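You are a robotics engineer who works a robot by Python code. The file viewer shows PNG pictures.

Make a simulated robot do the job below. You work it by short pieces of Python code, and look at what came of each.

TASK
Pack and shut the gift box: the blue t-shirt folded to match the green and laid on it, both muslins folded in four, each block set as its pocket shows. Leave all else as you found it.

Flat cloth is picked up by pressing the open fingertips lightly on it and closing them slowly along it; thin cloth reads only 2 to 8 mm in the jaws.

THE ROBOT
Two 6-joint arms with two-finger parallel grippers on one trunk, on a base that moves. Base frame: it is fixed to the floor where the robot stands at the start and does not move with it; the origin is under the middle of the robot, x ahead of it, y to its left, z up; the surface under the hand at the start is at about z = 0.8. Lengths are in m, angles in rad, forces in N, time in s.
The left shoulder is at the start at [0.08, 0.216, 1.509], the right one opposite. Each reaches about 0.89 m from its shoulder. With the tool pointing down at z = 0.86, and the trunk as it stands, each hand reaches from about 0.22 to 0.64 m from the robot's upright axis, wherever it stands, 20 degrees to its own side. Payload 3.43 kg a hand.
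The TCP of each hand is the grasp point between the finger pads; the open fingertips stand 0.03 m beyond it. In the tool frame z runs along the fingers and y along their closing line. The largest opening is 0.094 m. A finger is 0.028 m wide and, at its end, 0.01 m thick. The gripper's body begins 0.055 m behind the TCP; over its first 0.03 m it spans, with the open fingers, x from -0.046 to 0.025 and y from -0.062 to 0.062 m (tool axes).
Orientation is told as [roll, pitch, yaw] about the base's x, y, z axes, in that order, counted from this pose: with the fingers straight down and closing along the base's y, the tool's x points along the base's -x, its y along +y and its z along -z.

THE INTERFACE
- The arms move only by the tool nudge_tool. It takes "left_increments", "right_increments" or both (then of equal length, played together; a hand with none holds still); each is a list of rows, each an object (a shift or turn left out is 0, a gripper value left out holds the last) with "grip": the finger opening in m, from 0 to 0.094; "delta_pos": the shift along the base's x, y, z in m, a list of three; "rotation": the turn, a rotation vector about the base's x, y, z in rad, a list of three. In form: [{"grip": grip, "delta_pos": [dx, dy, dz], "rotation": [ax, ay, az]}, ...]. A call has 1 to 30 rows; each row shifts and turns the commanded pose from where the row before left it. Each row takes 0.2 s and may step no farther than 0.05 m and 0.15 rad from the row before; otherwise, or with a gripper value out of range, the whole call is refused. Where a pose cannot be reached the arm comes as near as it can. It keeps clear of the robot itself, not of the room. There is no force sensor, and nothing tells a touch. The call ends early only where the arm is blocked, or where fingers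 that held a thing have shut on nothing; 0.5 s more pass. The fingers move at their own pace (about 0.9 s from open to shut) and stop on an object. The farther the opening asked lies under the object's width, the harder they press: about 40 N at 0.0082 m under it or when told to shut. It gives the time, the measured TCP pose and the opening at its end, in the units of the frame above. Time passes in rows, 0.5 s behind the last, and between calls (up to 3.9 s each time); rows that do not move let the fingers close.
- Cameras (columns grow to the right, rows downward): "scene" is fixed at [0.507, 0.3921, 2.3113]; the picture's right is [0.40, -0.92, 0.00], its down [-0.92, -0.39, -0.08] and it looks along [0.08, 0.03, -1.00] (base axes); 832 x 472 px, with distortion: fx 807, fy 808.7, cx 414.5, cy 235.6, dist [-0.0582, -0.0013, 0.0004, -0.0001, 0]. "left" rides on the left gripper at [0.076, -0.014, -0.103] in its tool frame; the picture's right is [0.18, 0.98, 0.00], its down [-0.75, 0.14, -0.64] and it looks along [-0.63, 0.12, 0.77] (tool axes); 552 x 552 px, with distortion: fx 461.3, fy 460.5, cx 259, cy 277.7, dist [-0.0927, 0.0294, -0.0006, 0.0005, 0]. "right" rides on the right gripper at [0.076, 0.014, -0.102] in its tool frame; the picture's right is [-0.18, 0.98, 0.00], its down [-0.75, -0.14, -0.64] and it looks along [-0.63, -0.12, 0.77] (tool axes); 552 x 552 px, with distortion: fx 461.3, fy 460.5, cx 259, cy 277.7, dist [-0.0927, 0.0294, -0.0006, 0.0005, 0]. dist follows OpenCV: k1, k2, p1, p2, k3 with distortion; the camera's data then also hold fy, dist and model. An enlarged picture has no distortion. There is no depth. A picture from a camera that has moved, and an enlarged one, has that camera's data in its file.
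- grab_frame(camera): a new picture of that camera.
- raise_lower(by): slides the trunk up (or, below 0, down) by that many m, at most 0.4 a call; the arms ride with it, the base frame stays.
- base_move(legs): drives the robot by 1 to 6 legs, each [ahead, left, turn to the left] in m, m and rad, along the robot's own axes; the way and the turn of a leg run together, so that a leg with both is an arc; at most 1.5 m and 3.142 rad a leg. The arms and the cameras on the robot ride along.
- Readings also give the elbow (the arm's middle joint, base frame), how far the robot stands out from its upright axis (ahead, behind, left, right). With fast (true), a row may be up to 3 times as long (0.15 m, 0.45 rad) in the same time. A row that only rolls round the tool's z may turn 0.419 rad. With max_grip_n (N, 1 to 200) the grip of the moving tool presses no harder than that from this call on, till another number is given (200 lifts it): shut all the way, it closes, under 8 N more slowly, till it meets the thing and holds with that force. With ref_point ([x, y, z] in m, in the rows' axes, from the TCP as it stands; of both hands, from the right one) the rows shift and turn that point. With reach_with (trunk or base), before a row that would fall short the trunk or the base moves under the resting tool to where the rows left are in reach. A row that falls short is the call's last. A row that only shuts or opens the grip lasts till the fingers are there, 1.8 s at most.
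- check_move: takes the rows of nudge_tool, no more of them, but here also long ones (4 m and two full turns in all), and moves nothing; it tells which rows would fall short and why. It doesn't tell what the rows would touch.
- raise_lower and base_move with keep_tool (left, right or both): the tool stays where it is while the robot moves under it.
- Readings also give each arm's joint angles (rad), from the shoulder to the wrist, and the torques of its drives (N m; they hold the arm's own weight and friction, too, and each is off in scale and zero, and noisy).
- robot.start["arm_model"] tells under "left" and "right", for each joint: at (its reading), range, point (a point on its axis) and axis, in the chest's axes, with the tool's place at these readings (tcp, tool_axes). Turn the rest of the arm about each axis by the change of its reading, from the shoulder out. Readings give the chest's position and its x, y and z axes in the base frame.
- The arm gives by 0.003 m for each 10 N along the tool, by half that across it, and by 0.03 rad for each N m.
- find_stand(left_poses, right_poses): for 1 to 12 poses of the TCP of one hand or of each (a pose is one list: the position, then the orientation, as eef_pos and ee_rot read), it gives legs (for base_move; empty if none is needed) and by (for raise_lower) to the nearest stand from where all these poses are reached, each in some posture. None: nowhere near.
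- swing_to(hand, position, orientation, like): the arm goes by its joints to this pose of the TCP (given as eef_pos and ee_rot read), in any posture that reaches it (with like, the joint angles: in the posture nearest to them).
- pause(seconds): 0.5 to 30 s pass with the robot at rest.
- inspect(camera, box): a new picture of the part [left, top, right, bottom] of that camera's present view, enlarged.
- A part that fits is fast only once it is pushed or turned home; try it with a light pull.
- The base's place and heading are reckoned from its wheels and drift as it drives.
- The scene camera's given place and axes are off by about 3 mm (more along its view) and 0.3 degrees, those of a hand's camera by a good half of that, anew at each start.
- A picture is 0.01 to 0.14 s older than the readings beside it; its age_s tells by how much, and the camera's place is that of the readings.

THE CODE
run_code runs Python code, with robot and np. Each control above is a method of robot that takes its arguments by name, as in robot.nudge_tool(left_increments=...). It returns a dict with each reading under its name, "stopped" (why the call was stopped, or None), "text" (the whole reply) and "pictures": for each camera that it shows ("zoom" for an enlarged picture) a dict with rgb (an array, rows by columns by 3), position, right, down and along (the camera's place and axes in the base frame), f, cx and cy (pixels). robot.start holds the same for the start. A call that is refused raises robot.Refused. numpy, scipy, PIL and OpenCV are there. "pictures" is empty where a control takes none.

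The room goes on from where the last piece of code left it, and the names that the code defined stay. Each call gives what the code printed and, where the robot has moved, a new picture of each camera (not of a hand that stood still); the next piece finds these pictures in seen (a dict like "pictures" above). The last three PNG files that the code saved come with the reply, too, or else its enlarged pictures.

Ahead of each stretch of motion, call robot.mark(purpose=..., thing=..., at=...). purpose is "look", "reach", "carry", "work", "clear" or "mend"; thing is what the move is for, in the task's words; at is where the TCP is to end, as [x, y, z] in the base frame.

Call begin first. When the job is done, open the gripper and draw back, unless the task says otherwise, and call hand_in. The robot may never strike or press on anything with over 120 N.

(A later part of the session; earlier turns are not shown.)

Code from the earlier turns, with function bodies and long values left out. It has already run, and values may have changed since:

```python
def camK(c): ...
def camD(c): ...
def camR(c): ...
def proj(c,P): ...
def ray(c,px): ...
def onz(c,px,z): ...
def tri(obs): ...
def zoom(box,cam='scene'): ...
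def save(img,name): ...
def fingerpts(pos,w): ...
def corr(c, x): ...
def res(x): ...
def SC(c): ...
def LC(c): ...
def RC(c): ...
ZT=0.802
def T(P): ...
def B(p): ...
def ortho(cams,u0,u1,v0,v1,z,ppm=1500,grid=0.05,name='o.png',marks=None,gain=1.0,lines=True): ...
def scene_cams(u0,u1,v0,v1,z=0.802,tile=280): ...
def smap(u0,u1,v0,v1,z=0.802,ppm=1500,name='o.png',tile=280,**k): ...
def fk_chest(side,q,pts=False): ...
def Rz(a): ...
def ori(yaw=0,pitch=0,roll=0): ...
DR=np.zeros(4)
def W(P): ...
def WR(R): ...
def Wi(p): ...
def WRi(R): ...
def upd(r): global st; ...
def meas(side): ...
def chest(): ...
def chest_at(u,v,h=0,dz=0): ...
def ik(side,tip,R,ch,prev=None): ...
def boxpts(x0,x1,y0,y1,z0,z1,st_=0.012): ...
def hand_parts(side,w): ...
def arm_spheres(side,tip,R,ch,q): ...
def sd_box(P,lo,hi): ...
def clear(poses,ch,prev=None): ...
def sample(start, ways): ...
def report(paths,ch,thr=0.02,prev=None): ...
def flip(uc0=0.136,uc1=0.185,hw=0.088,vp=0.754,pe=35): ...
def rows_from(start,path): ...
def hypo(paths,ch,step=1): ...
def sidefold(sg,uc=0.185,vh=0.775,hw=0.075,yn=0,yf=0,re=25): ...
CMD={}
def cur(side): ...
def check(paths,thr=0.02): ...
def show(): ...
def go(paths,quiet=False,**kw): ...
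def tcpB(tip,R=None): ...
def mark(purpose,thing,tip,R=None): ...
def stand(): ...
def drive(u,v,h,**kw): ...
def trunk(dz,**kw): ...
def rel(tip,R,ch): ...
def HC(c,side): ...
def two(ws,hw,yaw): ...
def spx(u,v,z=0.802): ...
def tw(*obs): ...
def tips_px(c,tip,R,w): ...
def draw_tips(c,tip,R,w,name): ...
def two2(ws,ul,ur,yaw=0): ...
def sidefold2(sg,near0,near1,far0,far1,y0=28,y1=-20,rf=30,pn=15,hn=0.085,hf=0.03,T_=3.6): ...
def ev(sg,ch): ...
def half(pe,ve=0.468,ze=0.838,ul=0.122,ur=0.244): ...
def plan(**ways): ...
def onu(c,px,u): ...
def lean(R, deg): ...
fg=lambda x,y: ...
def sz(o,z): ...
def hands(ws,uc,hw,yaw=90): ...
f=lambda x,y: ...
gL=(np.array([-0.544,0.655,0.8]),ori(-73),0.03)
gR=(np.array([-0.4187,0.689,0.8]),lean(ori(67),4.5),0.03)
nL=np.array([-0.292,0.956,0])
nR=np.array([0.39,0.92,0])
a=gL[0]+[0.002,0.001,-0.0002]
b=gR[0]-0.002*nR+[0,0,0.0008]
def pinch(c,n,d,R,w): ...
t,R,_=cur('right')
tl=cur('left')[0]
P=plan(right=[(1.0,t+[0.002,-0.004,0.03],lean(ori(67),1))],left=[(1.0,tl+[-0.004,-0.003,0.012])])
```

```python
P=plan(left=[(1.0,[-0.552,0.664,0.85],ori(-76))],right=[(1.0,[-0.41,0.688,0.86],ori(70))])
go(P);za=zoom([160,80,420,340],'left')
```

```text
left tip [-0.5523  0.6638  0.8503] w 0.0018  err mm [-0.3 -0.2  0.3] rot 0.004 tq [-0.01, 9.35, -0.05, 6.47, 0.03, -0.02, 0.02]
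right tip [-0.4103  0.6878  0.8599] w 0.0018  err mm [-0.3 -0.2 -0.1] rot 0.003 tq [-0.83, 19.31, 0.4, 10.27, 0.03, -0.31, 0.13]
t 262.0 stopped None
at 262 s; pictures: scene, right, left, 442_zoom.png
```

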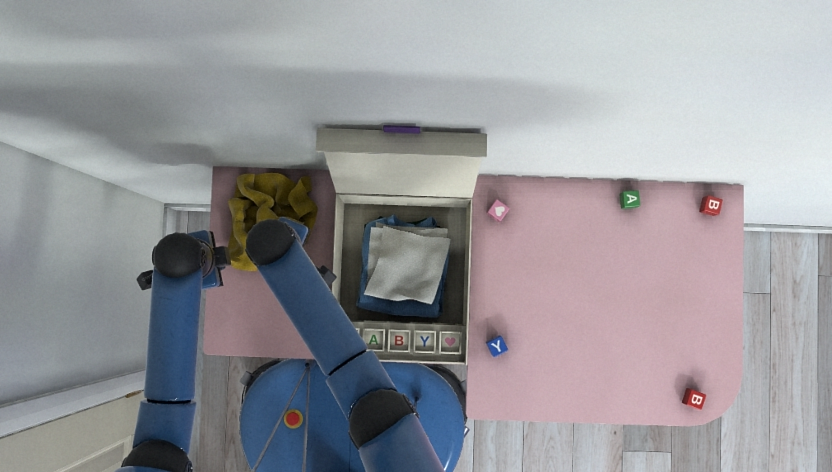

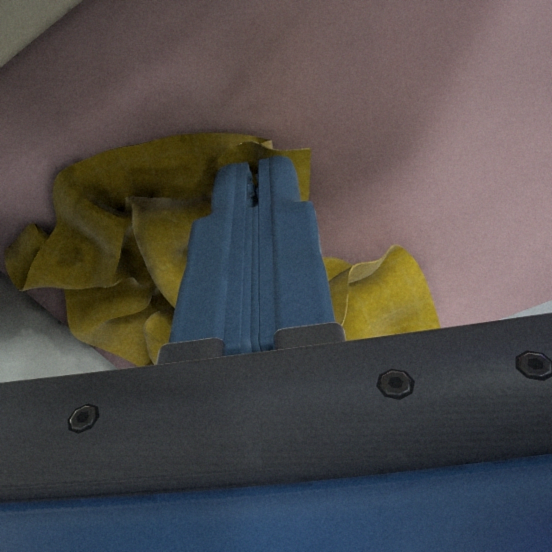

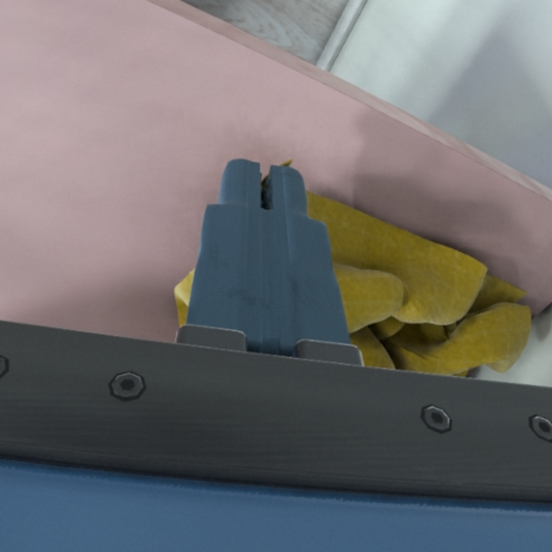

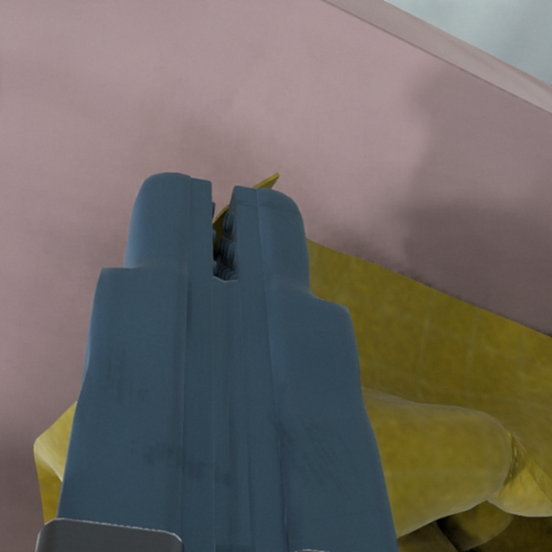

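```python
P=plan(left=[(1.0,[-0.555,0.66,0.93],ori(-85,3)),(2.0,[-0.555,0.665,1.05],ori(-90,18)),(3.4,[-0.54,0.70,1.20],ori(-90,42))],right=[(1.0,[-0.405,0.67,0.935],ori(83,3)),(2.0,[-0.38,0.665,1.05],ori(90,18)),(3.4,[-0.325,0.70,1.20],ori(90,42))])
if check(P):
    mark('carry','yellow muslin',[-0.54,0.70,1.20],ori(-90,42));go(P,max_grip_n=40)
    _=smap(-0.62,-0.22,0.58,0.82,name='a.png',ppm=2500,tile=200,gain=1.3,z=1.19)
```

```text
({'l:ik': (0.003, 16), 'r:ik': (0.092, 12), 'arms': (0.047, 0)}, {'left': 0.09, 'right': 0.11})
left max step 0.025 0.072; right max step 0.027 0.072; every row is in reach
left tip [-0.5405  0.7011  1.2   ] w 0.0018  err mm [-0.5  1.1  0. ] rot 0.006 tq [0.4, 7.21, -0.07, 4.98, 0.04, 1.22, -0.02]
right tip [-0.3249  0.7003  1.2   ] w 0.0018  err mm [ 0.1  0.3 -0. ] rot 0.006 tq [0.13, 14.11, -0.62, 9.5, -0.17, 0.56, 0.0]
t 265.9 stopped None
at 266 s; pictures: scene, right, left, a.png
```

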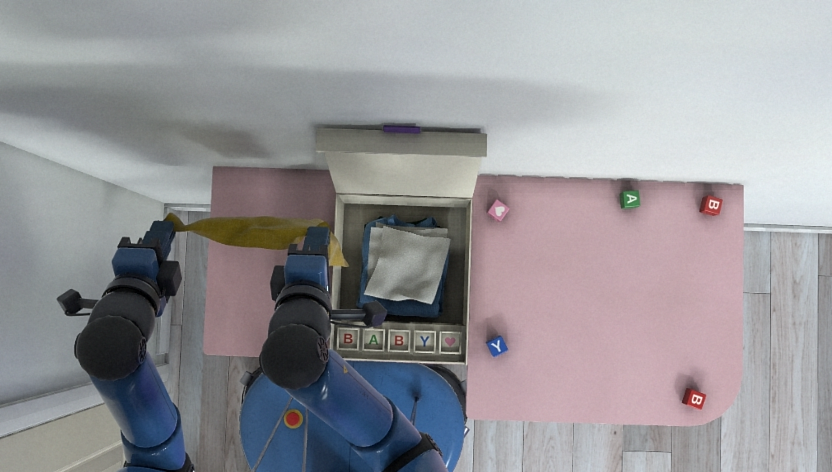

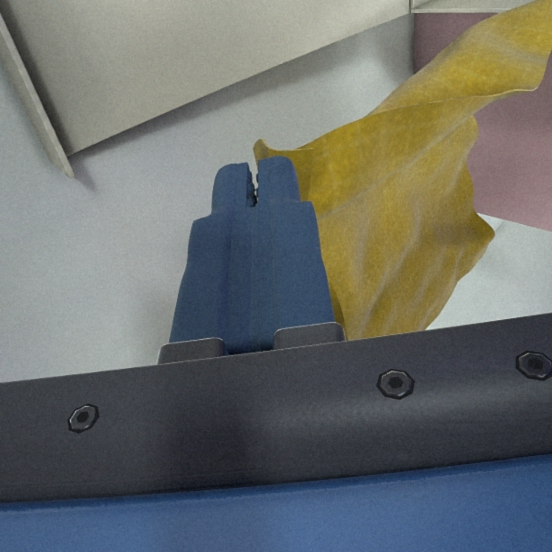

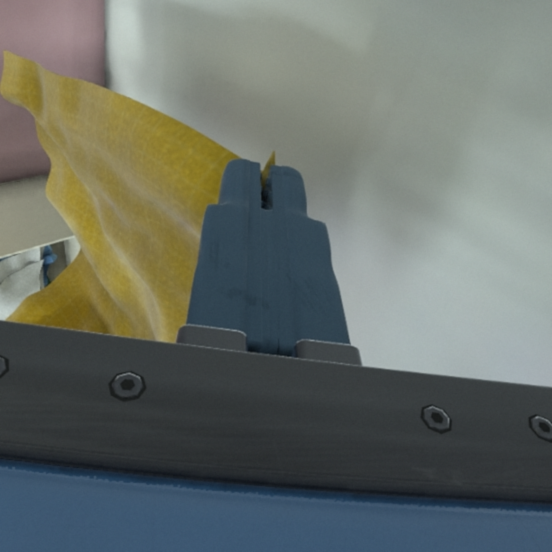

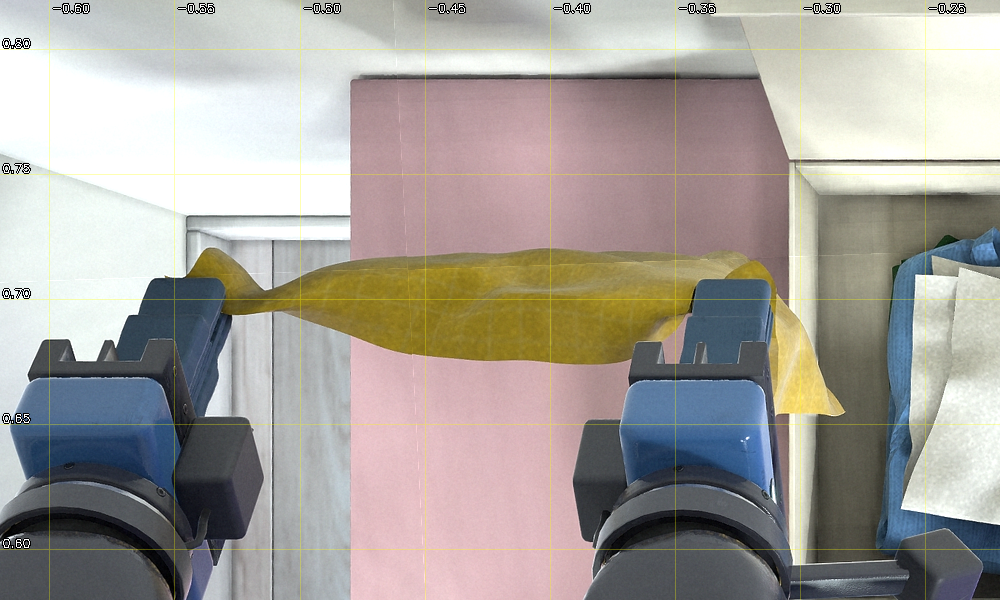

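```python
P=plan(left=[(1.6,[-0.50,0.715,1.235],ori(-90,48))],right=[(1.6,[-0.261,0.715,1.235],ori(90,48))])
if check(P):
    go(P)
    _=smap(-0.58,-0.18,0.58,0.82,name='a.png',ppm=2500,tile=200,gain=1.3,z=1.225)
```

```text
({'l:ik': (-0.008, 5), 'r:ik': (0.08, 7)}, {'left': 0.03, 'right': 0.03})
left max step 0.008 0.017; right max step 0.012 0.017; left hand would fall short: row 3 (row 3: joint 3 at its end (1 is at the shoulder); short by 0.008 m and 0.017 rad; no clear posture reaches the last pose from here; it does with the base -0.071 m ahead and 0.071 to the left; it does with the tool turned by [0.157, 0.07, 0.192] rad about the base axes; with reach_with the robot looks for a place from which the rows are in reach)
at 268 s; pictures: scene
```

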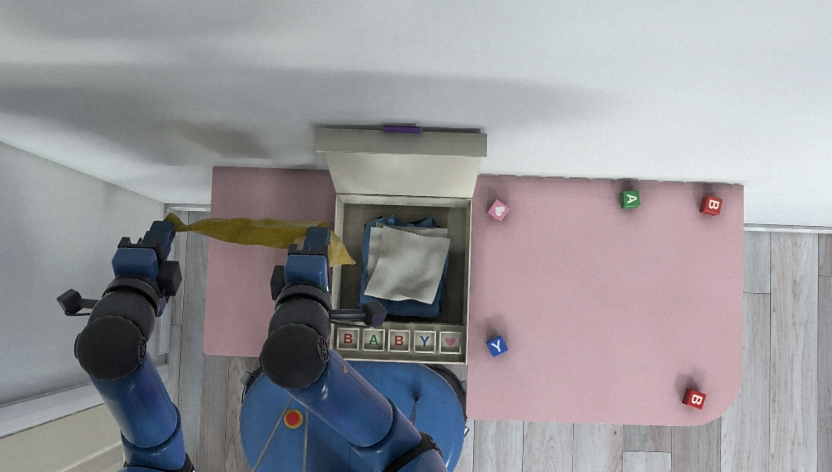

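```python
P=plan(left=[(0.6,[-0.525,0.718,1.21],ori(-90,43)),(1.8,[-0.485,0.728,1.235],ori(-90,46))],right=[(0.6,[-0.302,0.718,1.21],ori(90,43)),(1.8,[-0.246,0.728,1.235],ori(90,46))])
if check(P):
    go(P)
    _=smap(-0.56,-0.16,0.58,0.82,name='a.png',ppm=2500,tile=200,gain=1.3,z=1.225)
```

```text
({'l:ik': (0.015, 0), 'r:ik': (0.105, 8)}, {'left': 0.03, 'right': 0.03})
left max step 0.01 0.011; right max step 0.012 0.011; every row is in reach
left tip [-0.4836  0.7277  1.2355] w 0.0018  err mm [ 1.4 -0.3  0.5] rot 0.009 tq [2.48, 9.21, -0.01, 5.18, -1.37, 0.86, 0.0]
right tip [-0.247   0.7288  1.2349] w 0.0018  err mm [-1.   0.8 -0.1] rot 0.005 tq [1.44, 11.11, 0.1, 8.41, -1.56, 0.59, 0.15]
t 270.7 stopped None
at 271 s; pictures: scene, right, left, a.png
```

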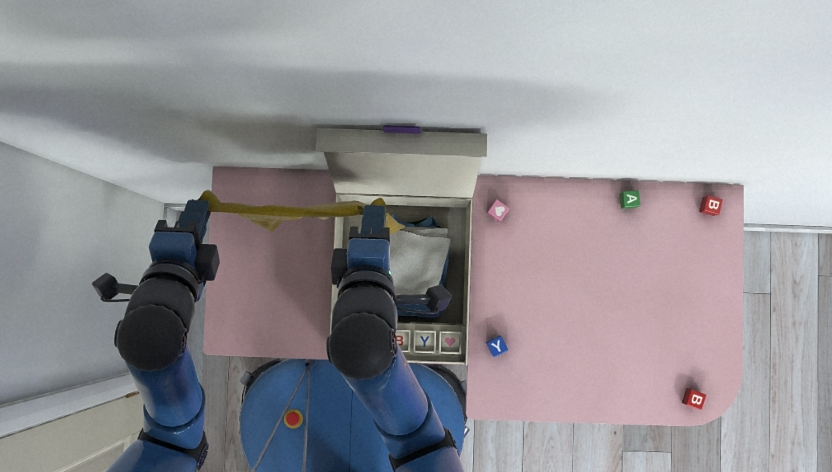

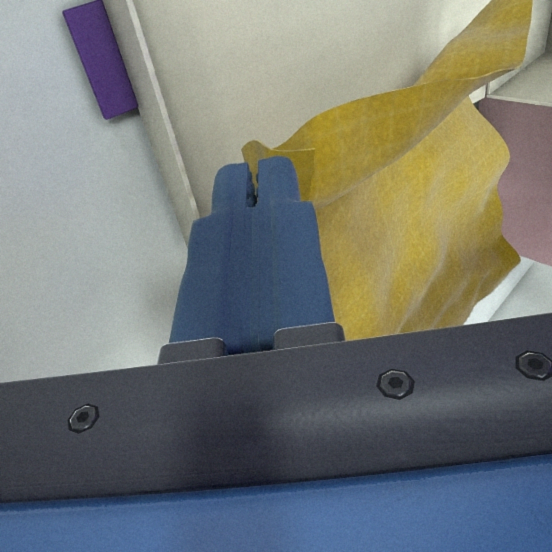

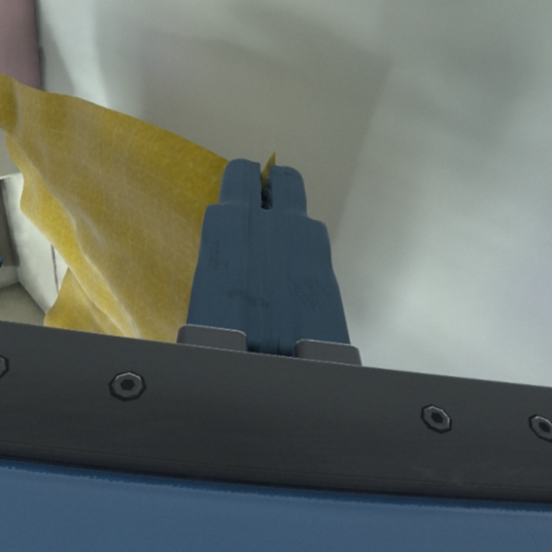

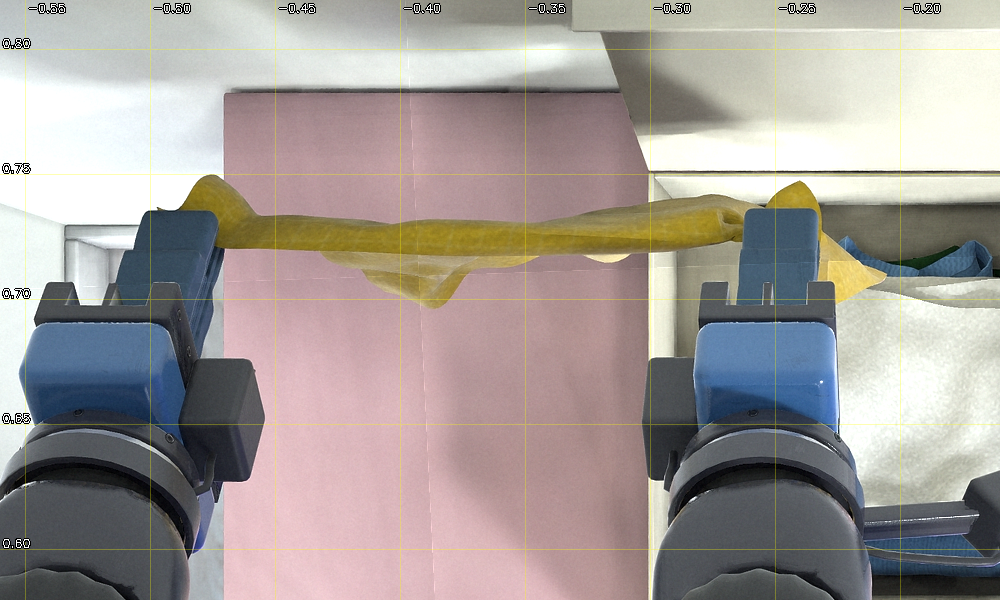

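```python
P=plan(left=[(0.4,[-0.482,0.728,1.235])],right=[(0.4,[-0.25,0.728,1.235])]);go(P,quiet=True)
mark('carry','yellow muslin',[0.04,0.555,0.915],ori(-90))
drive(0.17,0.19,0);GR={'left':0.0,'right':0.0};show()
_=smap(-0.05,0.35,0.58,0.82,name='a.png',ppm=2500,tile=200,gain=1.2,z=1.1)
```

```text
stand [ 0.1853  0.1832 -0.0433 -0.0203] None
left tip [0.0417 0.6983 1.2354] w 0.0018  tq [0.85, 9.15, -0.05, 4.55, -0.24, 1.16, -0.03]
right tip [0.2744 0.6982 1.2356] w 0.0018  tq [0.08, 12.63, -0.38, 8.2, -0.49, 0.68, -0.02]
t 277.4 stopped None
at 278 s; pictures: scene, right, left, a.png
```

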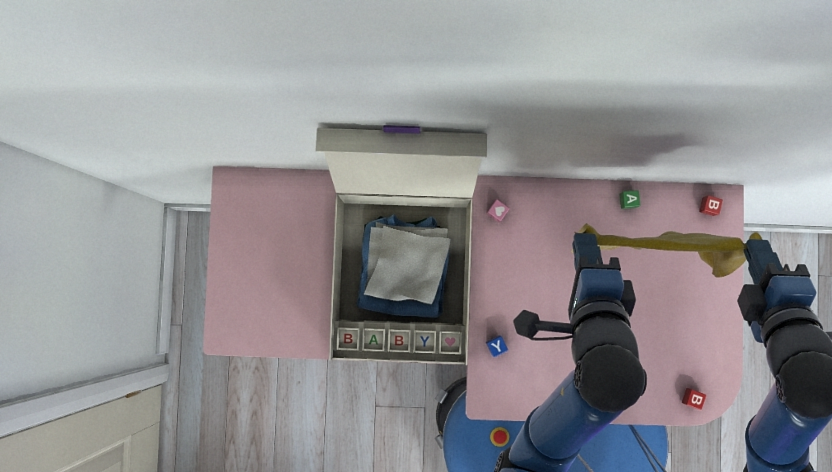

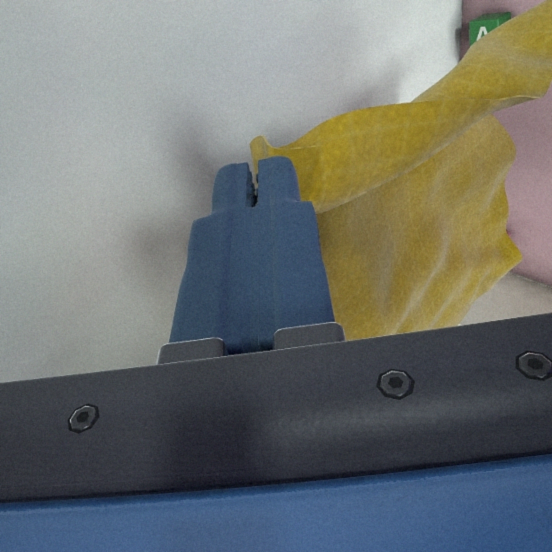

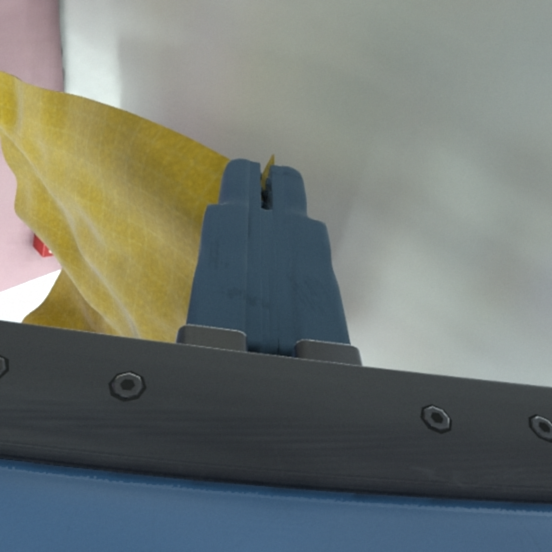

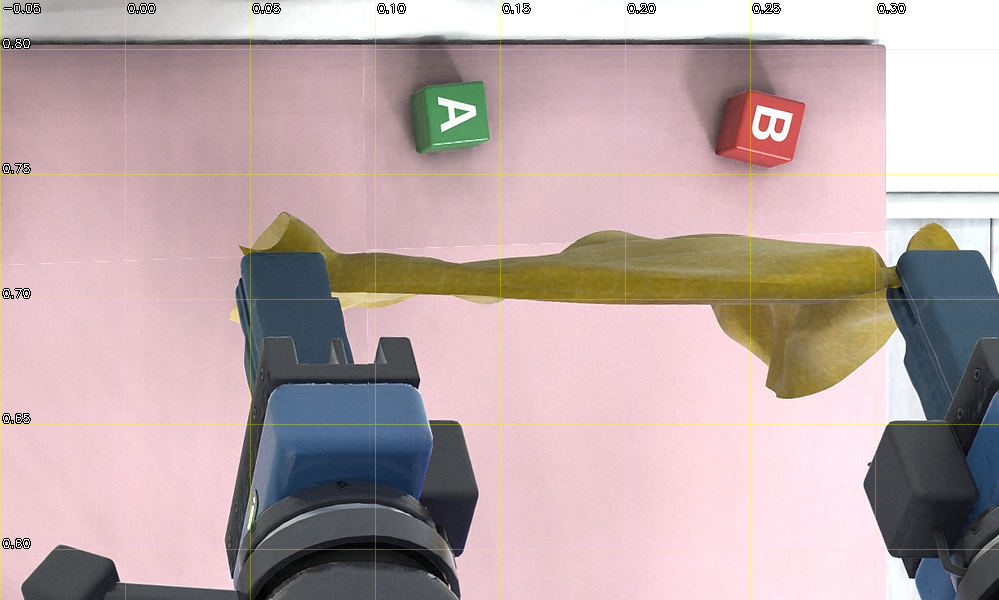

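```python
P=plan(**hands([(1.4,0.762,1.115,36),(2.0,0.755,1.082,34),(2.8,0.705,1.058,32),(3.6,0.65,1.025,28),(4.4,0.595,0.975,22),(5.4,0.54,0.918,14)],0.16,0.1165))
if check(P):
    mark('work','yellow muslin',[0.044,0.54,0.918],ori(-90,14));go(P)
    _=smap(-0.05,0.38,0.45,0.80,name='a.png',ppm=2400,tile=200,gain=1.1)
```

```text
({'l:ik': (0.046, 0), 'l:body': (0.017, 25), 'r:ik': (0.103, 0), 'r:body': (0.008, 26)}, {'left': 0.07, 'right': 0.07})
left max step 0.024 0.033; right max step 0.024 0.033; every row is in reach
left tip [0.0457 0.5386 0.919 ] w 0.0014  err mm [ 2.2 -1.4  1. ] rot 0.003 tq [0.65, 1.61, -0.03, 7.01, -0.42, 0.13, -0.01]
right tip [0.279  0.5381 0.9181] w 0.0014  err mm [ 2.5 -1.9  0.1] rot 0.007 tq [-0.23, 2.53, -0.86, 11.66, -0.42, -0.09, 0.09]
t 287.4 stopped None
at 287 s; pictures: scene, right, left, a.png
```

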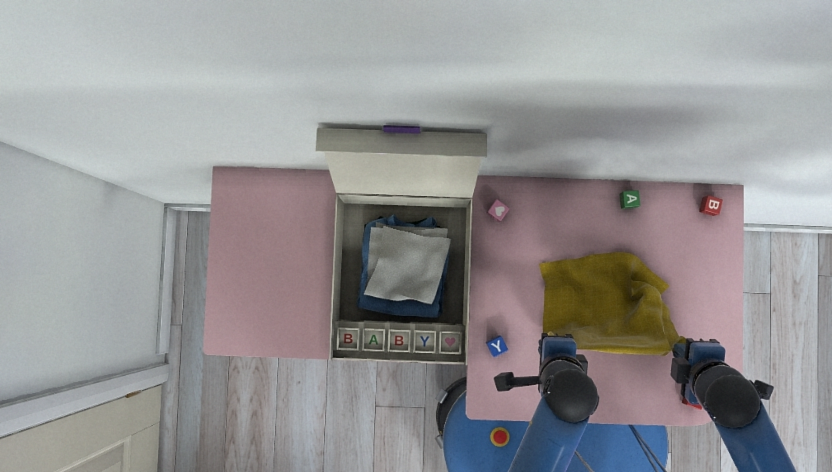

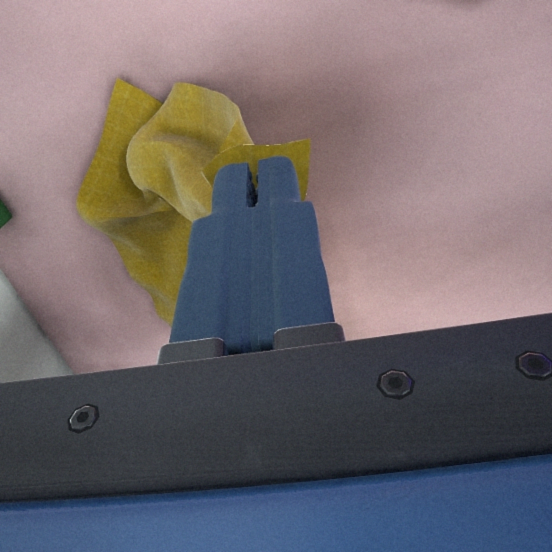

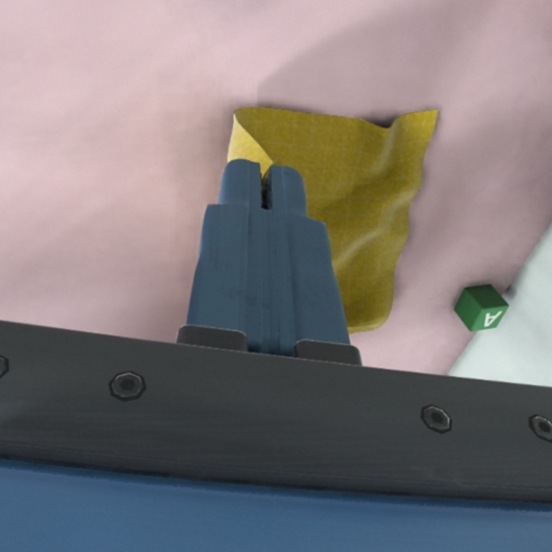

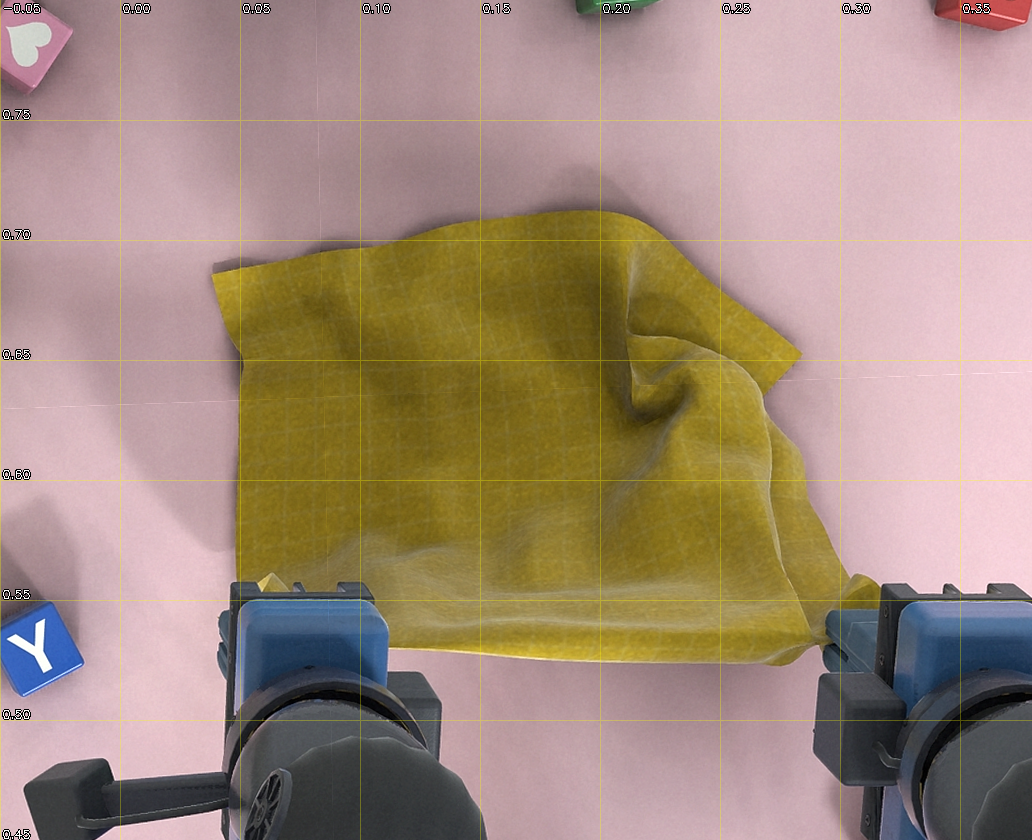

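```python
P=plan(**hands([(1.0,0.485,0.865,14),(2.2,0.437,0.813,12),(3.0,0.427,0.811,5,0.026),(3.6,0.41,0.812,2,0.028),(4.2,0.415,0.86,4,0.03)],0.145,0.1165))
if check(P):
    mark('mend','yellow muslin',[0.029,0.437,0.813],ori(-90,12));go(P)
    _=smap(-0.05,0.38,0.38,0.80,name='a.png',ppm=2400,tile=200,gain=1.1)
```

```text
({'l:tipz': (0.007, 13), 'l:body': (0.009, 10), 'r:tipz': (0.007, 13), 'r:body': (-0.016, 10)}, {'left': 0.08, 'right': 0.08})
left max step 0.022 0.037; right max step 0.022 0.037; every row is in reach
left tip [0.0315 0.4129 0.8598] w 0.0284  err mm [ 3.  -2.1 -0.2] rot 0.002 tq [0.17, -2.17, -0.08, 6.52, -0.02, -0.06, -0.03]
right tip [0.2639 0.4128 0.8595] w 0.0284  err mm [ 2.4 -2.2 -0.5] rot 0.004 tq [-1.0, -0.74, -0.23, 10.32, 0.02, -0.01, 0.2]
t 292.7 stopped None
at 293 s; pictures: scene, right, left, a.png
```

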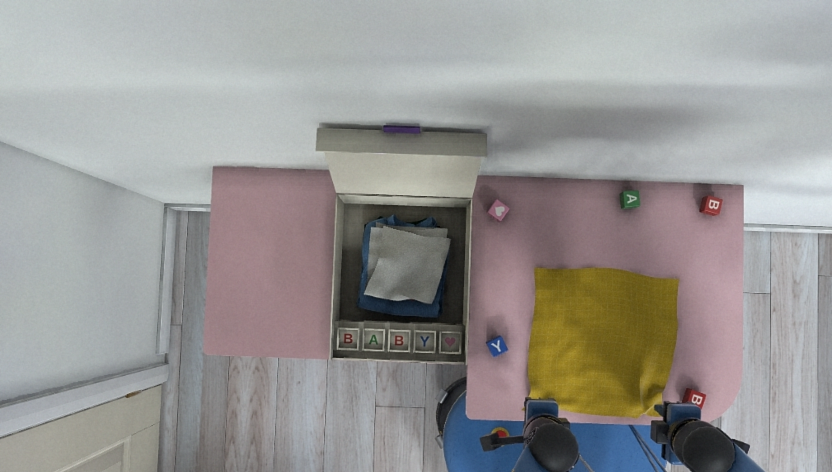

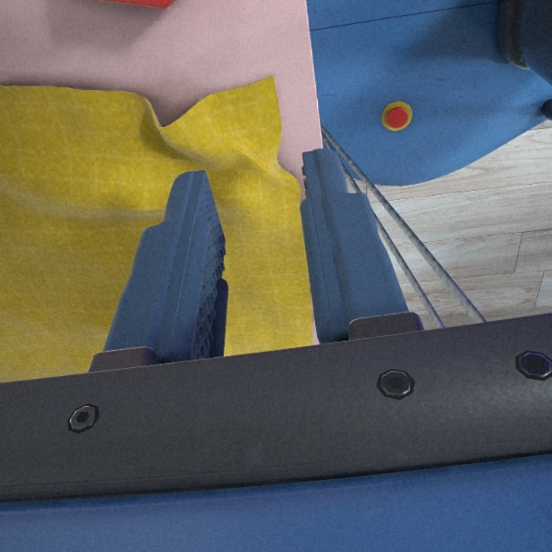

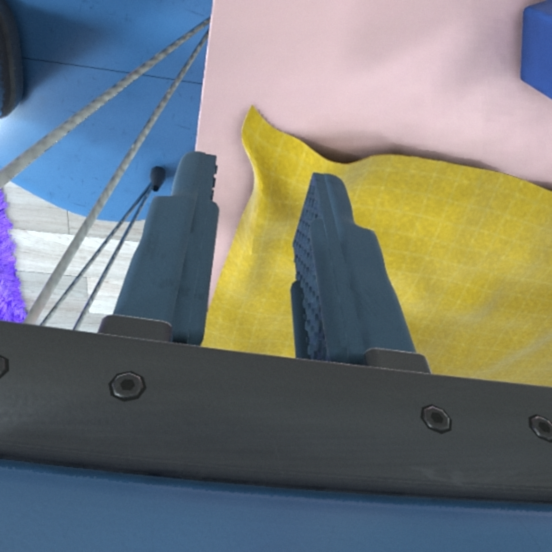

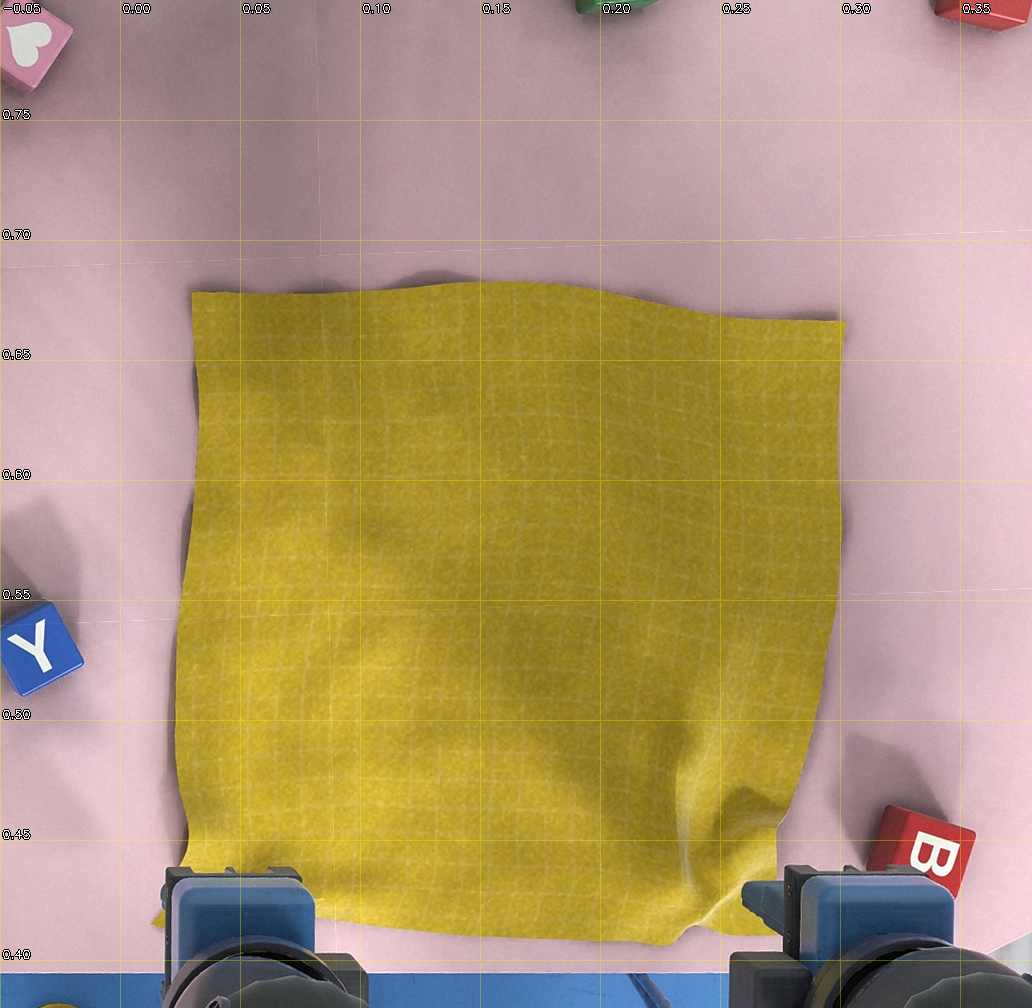

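```python
cl,cr=HC(seen['left'],'left'),HC(seen['right'],'right')
print('edge',T(onz(cl,[(212,0),(196,140)],ZT)),T(onz(cr,[(307,0),(322,140)],ZT)))
print('Y',T(onz(cl,[(521,80),(524,8)],ZT)),T(onz(cl,(551,101),.83)))
print('B2',T(onz(cr,(167,8),.832)))
print('L corner',T(onz(cl,(253,104),.806)),'R corner',T(onz(cr,(274,75),.804)))
_=ortho(HC(zoom([130,0,430,300],'left'),'left'),-0.03,0.10,0.38,0.49,0.805,ppm=5000,grid=0.01,name='a.png')
_=ortho(HC(zoom([100,0,400,300],'right'),'right'),0.20,0.33,0.38,0.49,0.805,ppm=5000,grid=0.01,name='b.png')
_=smap(-0.03,0.35,0.38,0.49,name='c.png',ppm=3000,tile=140,grid=0.02,z=0.805)
```

```text
edge [[-0.0163  0.3911  0.802 ]
 [ 0.0388  0.3912  0.802 ]] [[0.3091 0.3889 0.802 ]
 [0.254  0.3892 0.802 ]]
Y [[-0.0109  0.5229  0.802 ]
 [-0.0364  0.5093  0.802 ]] [-0.0113  0.5194  0.83  ]
B2 [0.3195 0.4323 0.832 ]
L corner [0.0181 0.4122 0.806 ] R corner [0.285 0.405 0.804]
at 293 s; pictures: a.png, b.png, c.png
```

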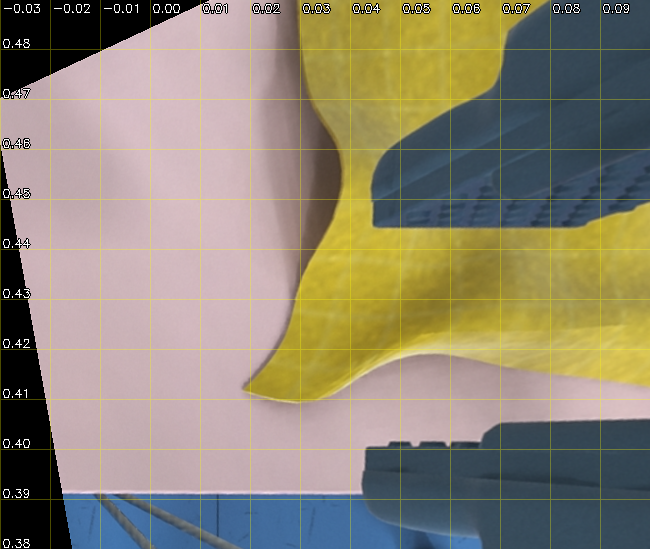

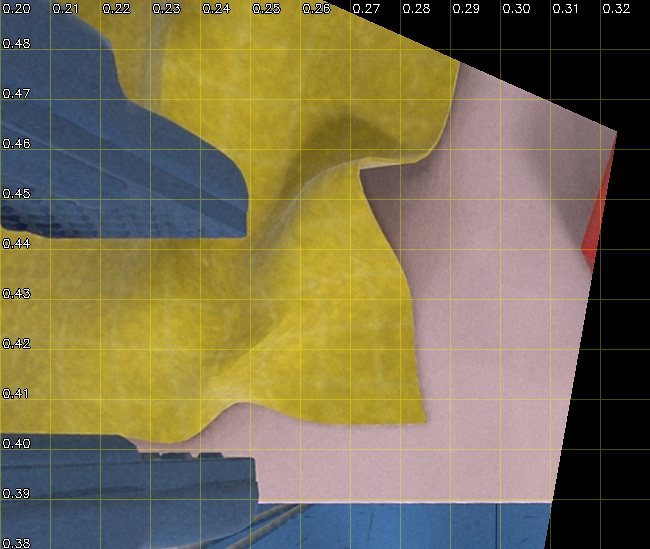

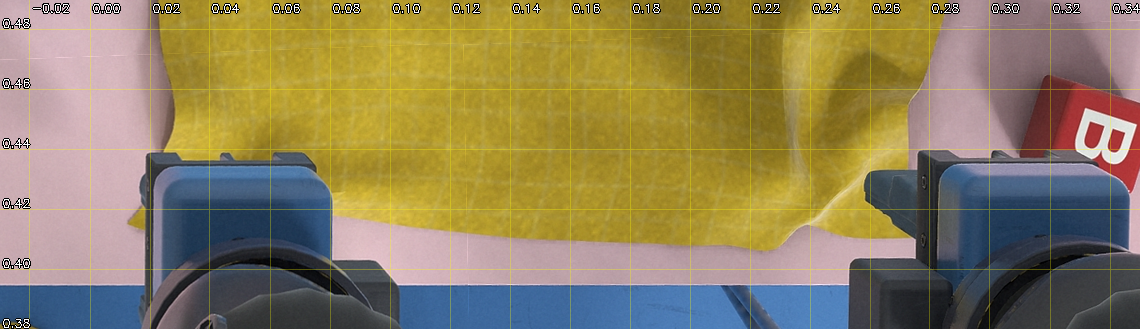

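```python
DR[:2]+=[-0.0065,0.005];CMD.clear();GR={'left':0.03,'right':0.03}
n=np.array([0,1.,0])
a=np.array([0.03,0.426,0.8]);b=np.array([0.264,0.42,0.8003])
wl=pinch(a,n,0.010,ori(-90),0.033);wr=pinch(b,n,0.010,ori(90),0.033)
wl[0]=wl[0]+(0.034,);wr[0]=wr[0]+(0.034,)
P=plan(left=wl,right=wr)
if check(P):
    mark('reach','yellow muslin',a,ori(-90));go(P,max_grip_n=30)
    za=zoom([160,100,400,340],'left');zb_=zoom([140,100,380,340],'right')
```

```text
({'l:tipz': (-0.002, 6), 'l:body': (0.012, 0), 'r:tipz': (-0.002, 6), 'r:body': (-0.011, 0)}, {'left': 0.06, 'right': 0.05})
left max step 0.014 0.024; right max step 0.014 0.023; every row is in reach
left tip [0.0301 0.4348 0.8012] w 0.0018  err mm [ 0.1 -1.2  1.2] rot 0.003 tq [0.38, -0.92, -0.06, 5.38, -0.18, 0.12, 0.01]
right tip [0.2641 0.429  0.8013] w 0.0022  err mm [ 0.1 -1.   1. ] rot 0.008 tq [-0.19, 0.99, -0.57, 8.73, -0.05, 0.09, 0.12]
t 297.1 stopped None
at 297 s; pictures: scene, right, left, 491_zoom.png, 492_zoom.png
```

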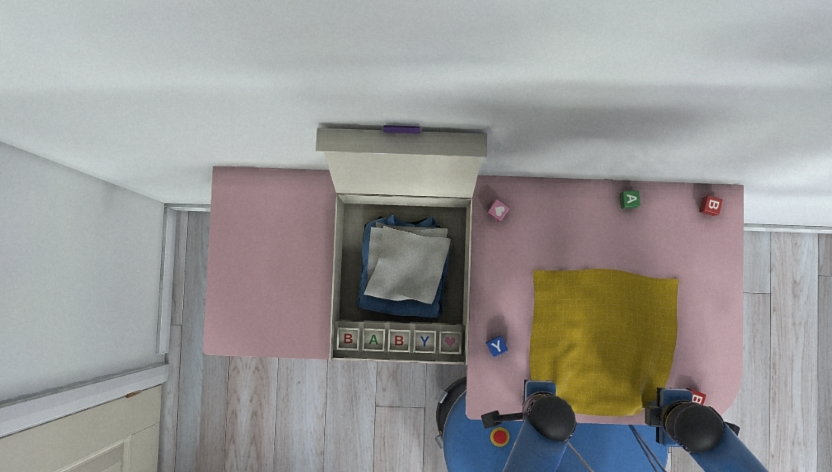

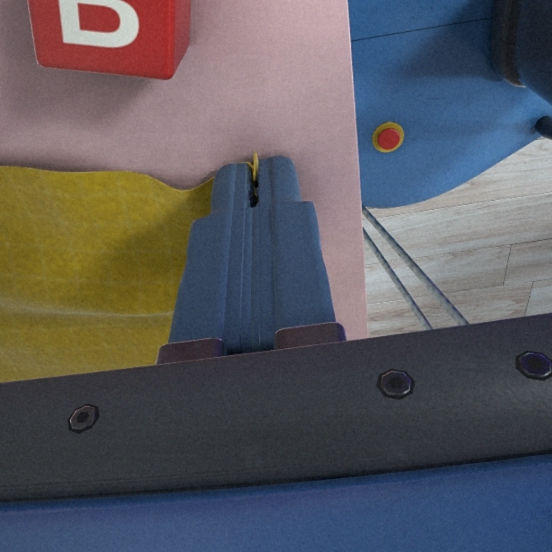

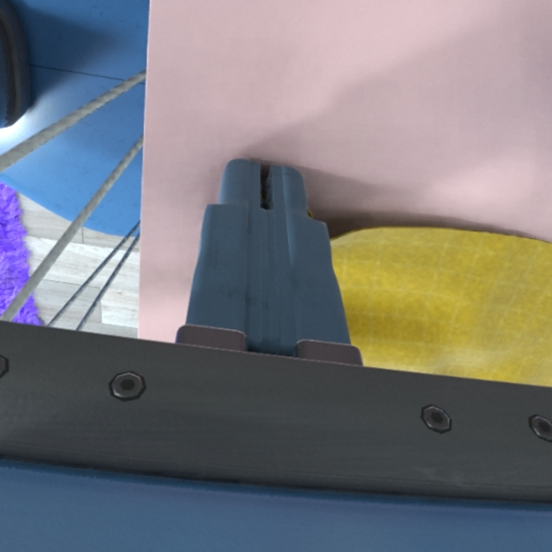

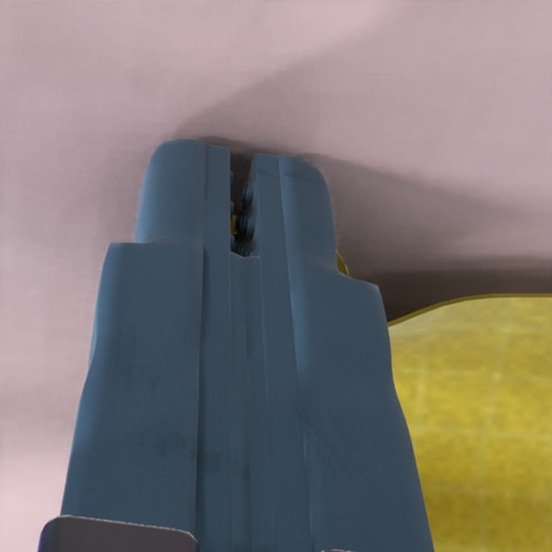

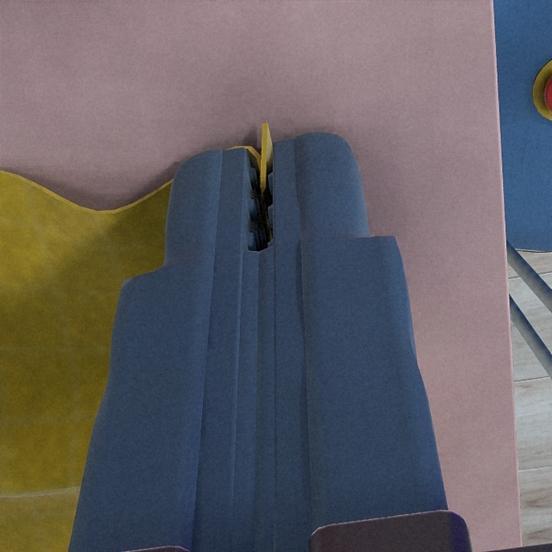

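```python
P=plan(left=[(0.6,[0.03,0.44,0.828],ori(-90,3)),(1.4,[0.03,0.48,0.878],ori(-91,6)),(2.2,[0.033,0.545,0.895],ori(-92,4)),(3.2,[0.037,0.62,0.85],ori(-92.5,-8))],
       right=[(0.6,[0.265,0.434,0.828],ori(90,3)),(1.4,[0.272,0.474,0.878],ori(89,6)),(2.2,[0.281,0.538,0.895],ori(88,4)),(3.2,[0.286,0.612,0.85],ori(87.5,-8))])
if check(P):
    mark('work','yellow muslin',[0.036,0.65,0.812],ori(-92,-14));go(P)
    _=smap(-0.05,0.38,0.45,0.76,name='a.png',ppm=2400,tile=200,gain=1.1)
```

```text
({'l:tipz': (0.005, 0), 'l:body': (0.013, 2), 'r:tipz': (0.005, 0), 'r:body': (-0.002, 2)}, {'left': 0.12, 'right': 0.12})
left max step 0.022 0.055; right max step 0.022 0.055; every row is in reach
left tip [0.0378 0.6201 0.8495] w 0.0018  err mm [ 0.8  0.1 -0.5] rot 0.007 tq [1.33, 8.67, -0.09, 6.38, -0.33, -0.32, -0.04]
right tip [0.2852 0.6114 0.8491] w 0.0022  err mm [-0.8 -0.6 -0.9] rot 0.008 tq [0.3, 11.16, 0.23, 10.67, -0.19, -0.49, 0.18]
t 300.8 stopped None
at 301 s; pictures: scene, right, left, a.png
```

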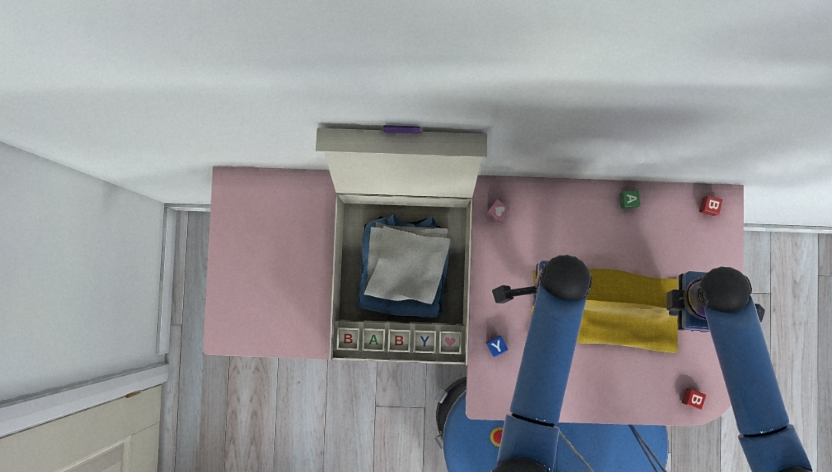

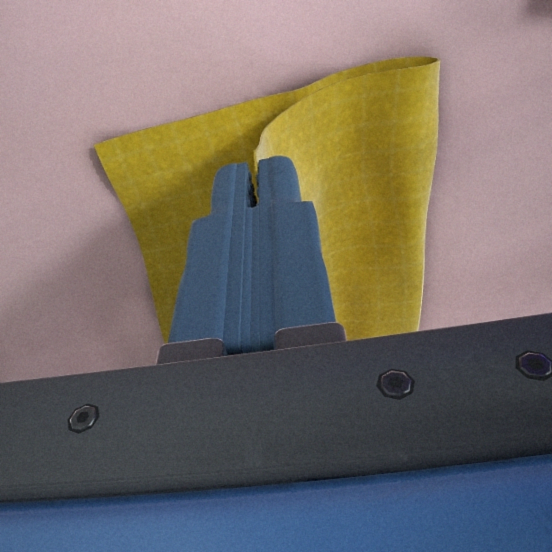

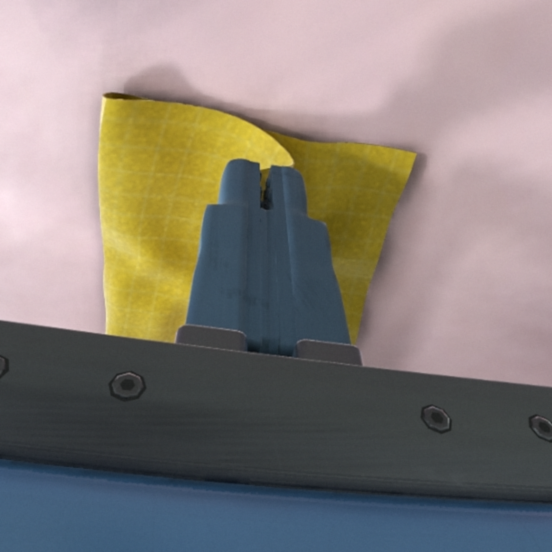

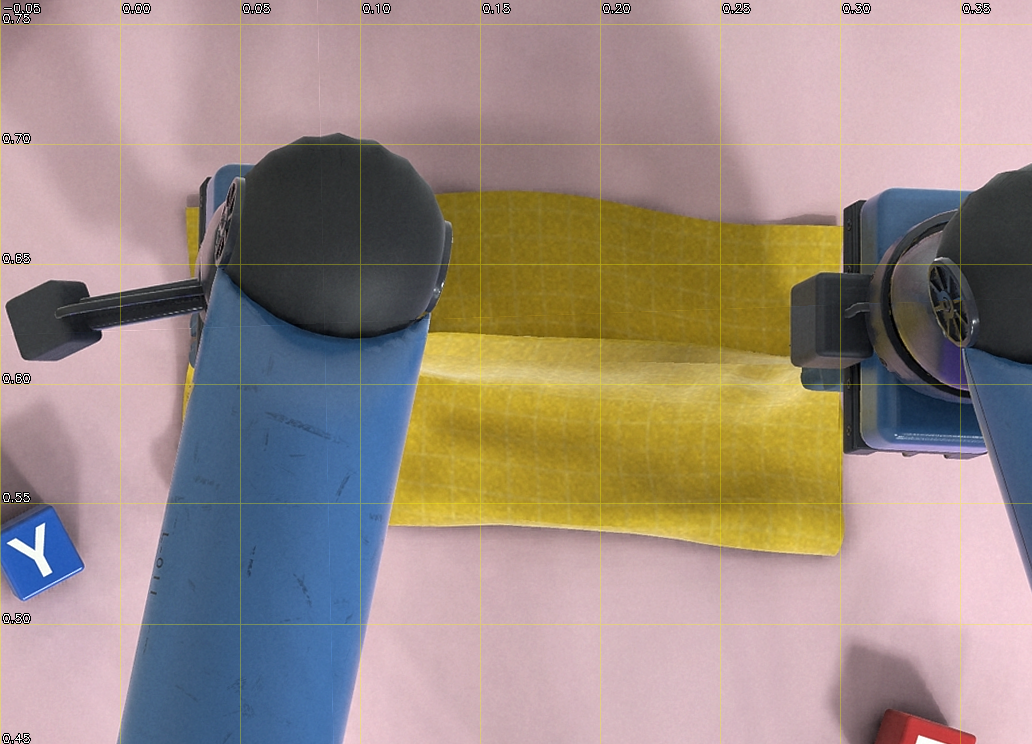

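```python
P=plan(left=[(1.0,[0.039,0.654,0.812],ori(-92.5,-15)),(1.8,[0.039,0.666,0.811],ori(-92.5,-4),0.03),(2.6,[0.039,0.69,0.812],ori(-92.5,0),0.03),(3.2,[0.04,0.695,0.86],ori(-88,0))],
       right=[(1.0,[0.286,0.643,0.812],ori(87.5,-15)),(1.8,[0.286,0.655,0.811],ori(87.5,-4),0.03),(2.6,[0.286,0.68,0.812],ori(87.5,0),0.03),(3.2,[0.288,0.683,0.85],ori(82,0))])
if check(P):
    go(P)
    P=plan(left=[(1.0,[0.02,0.66,0.95],ori(-72,3)),(2.4,[-0.14,0.58,0.985],ori(-45,5))],right=[(2.4,[0.298,0.60,0.85],ori(-2,0),0.032)])
    if check(P):
        mark('reach','yellow muslin',[0.298,0.60,0.85],ori(-2));go(P)
        _=smap(-0.05,0.38,0.45,0.76,name='a.png',ppm=2400,tile=200,gain=1.1)
```

```text
({'l:tipz': (0.006, 6), 'r:tipz': (0.006, 6)}, {'left': 0.11, 'right': 0.11})
left max step 0.022 0.064; right max step 0.017 0.064; every row is in reach
left tip [0.0401 0.695  0.8602] w 0.0295  err mm [ 0.1 -0.   0.2] rot 0.006 tq [-0.06, 12.02, -0.07, 6.63, 0.0, 0.0, 0.0]
right tip [0.2886 0.6827 0.8499] w 0.0295  err mm [ 0.6 -0.3 -0.1] rot 0.005 tq [-0.01, 13.97, 0.03, 9.89, 0.22, -0.22, 0.11]
t 305.1 stopped None
({'l:ik': (0.098, 13)}, {'left': 0.09, 'right': 0.14})
left max step 0.029 0.071; right max step 0.008 0.139; every row is in reach
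left tip [-0.1398  0.5796  0.9864] w 0.0295  err mm [ 0.2 -0.4  1.4] rot 0.002 tq [-0.36, 6.36, -0.07, 6.79, -0.04, -0.03, 0.04]
right tip [0.2981 0.5994 0.8508] w 0.0328  err mm [ 0.1 -0.6  0.8] rot 0.007 tq [-0.31, 9.54, 0.23, 9.95, 0.19, -0.16, 0.09]
t 308.5 stopped None
at 309 s; pictures: scene, right, left, a.png
```

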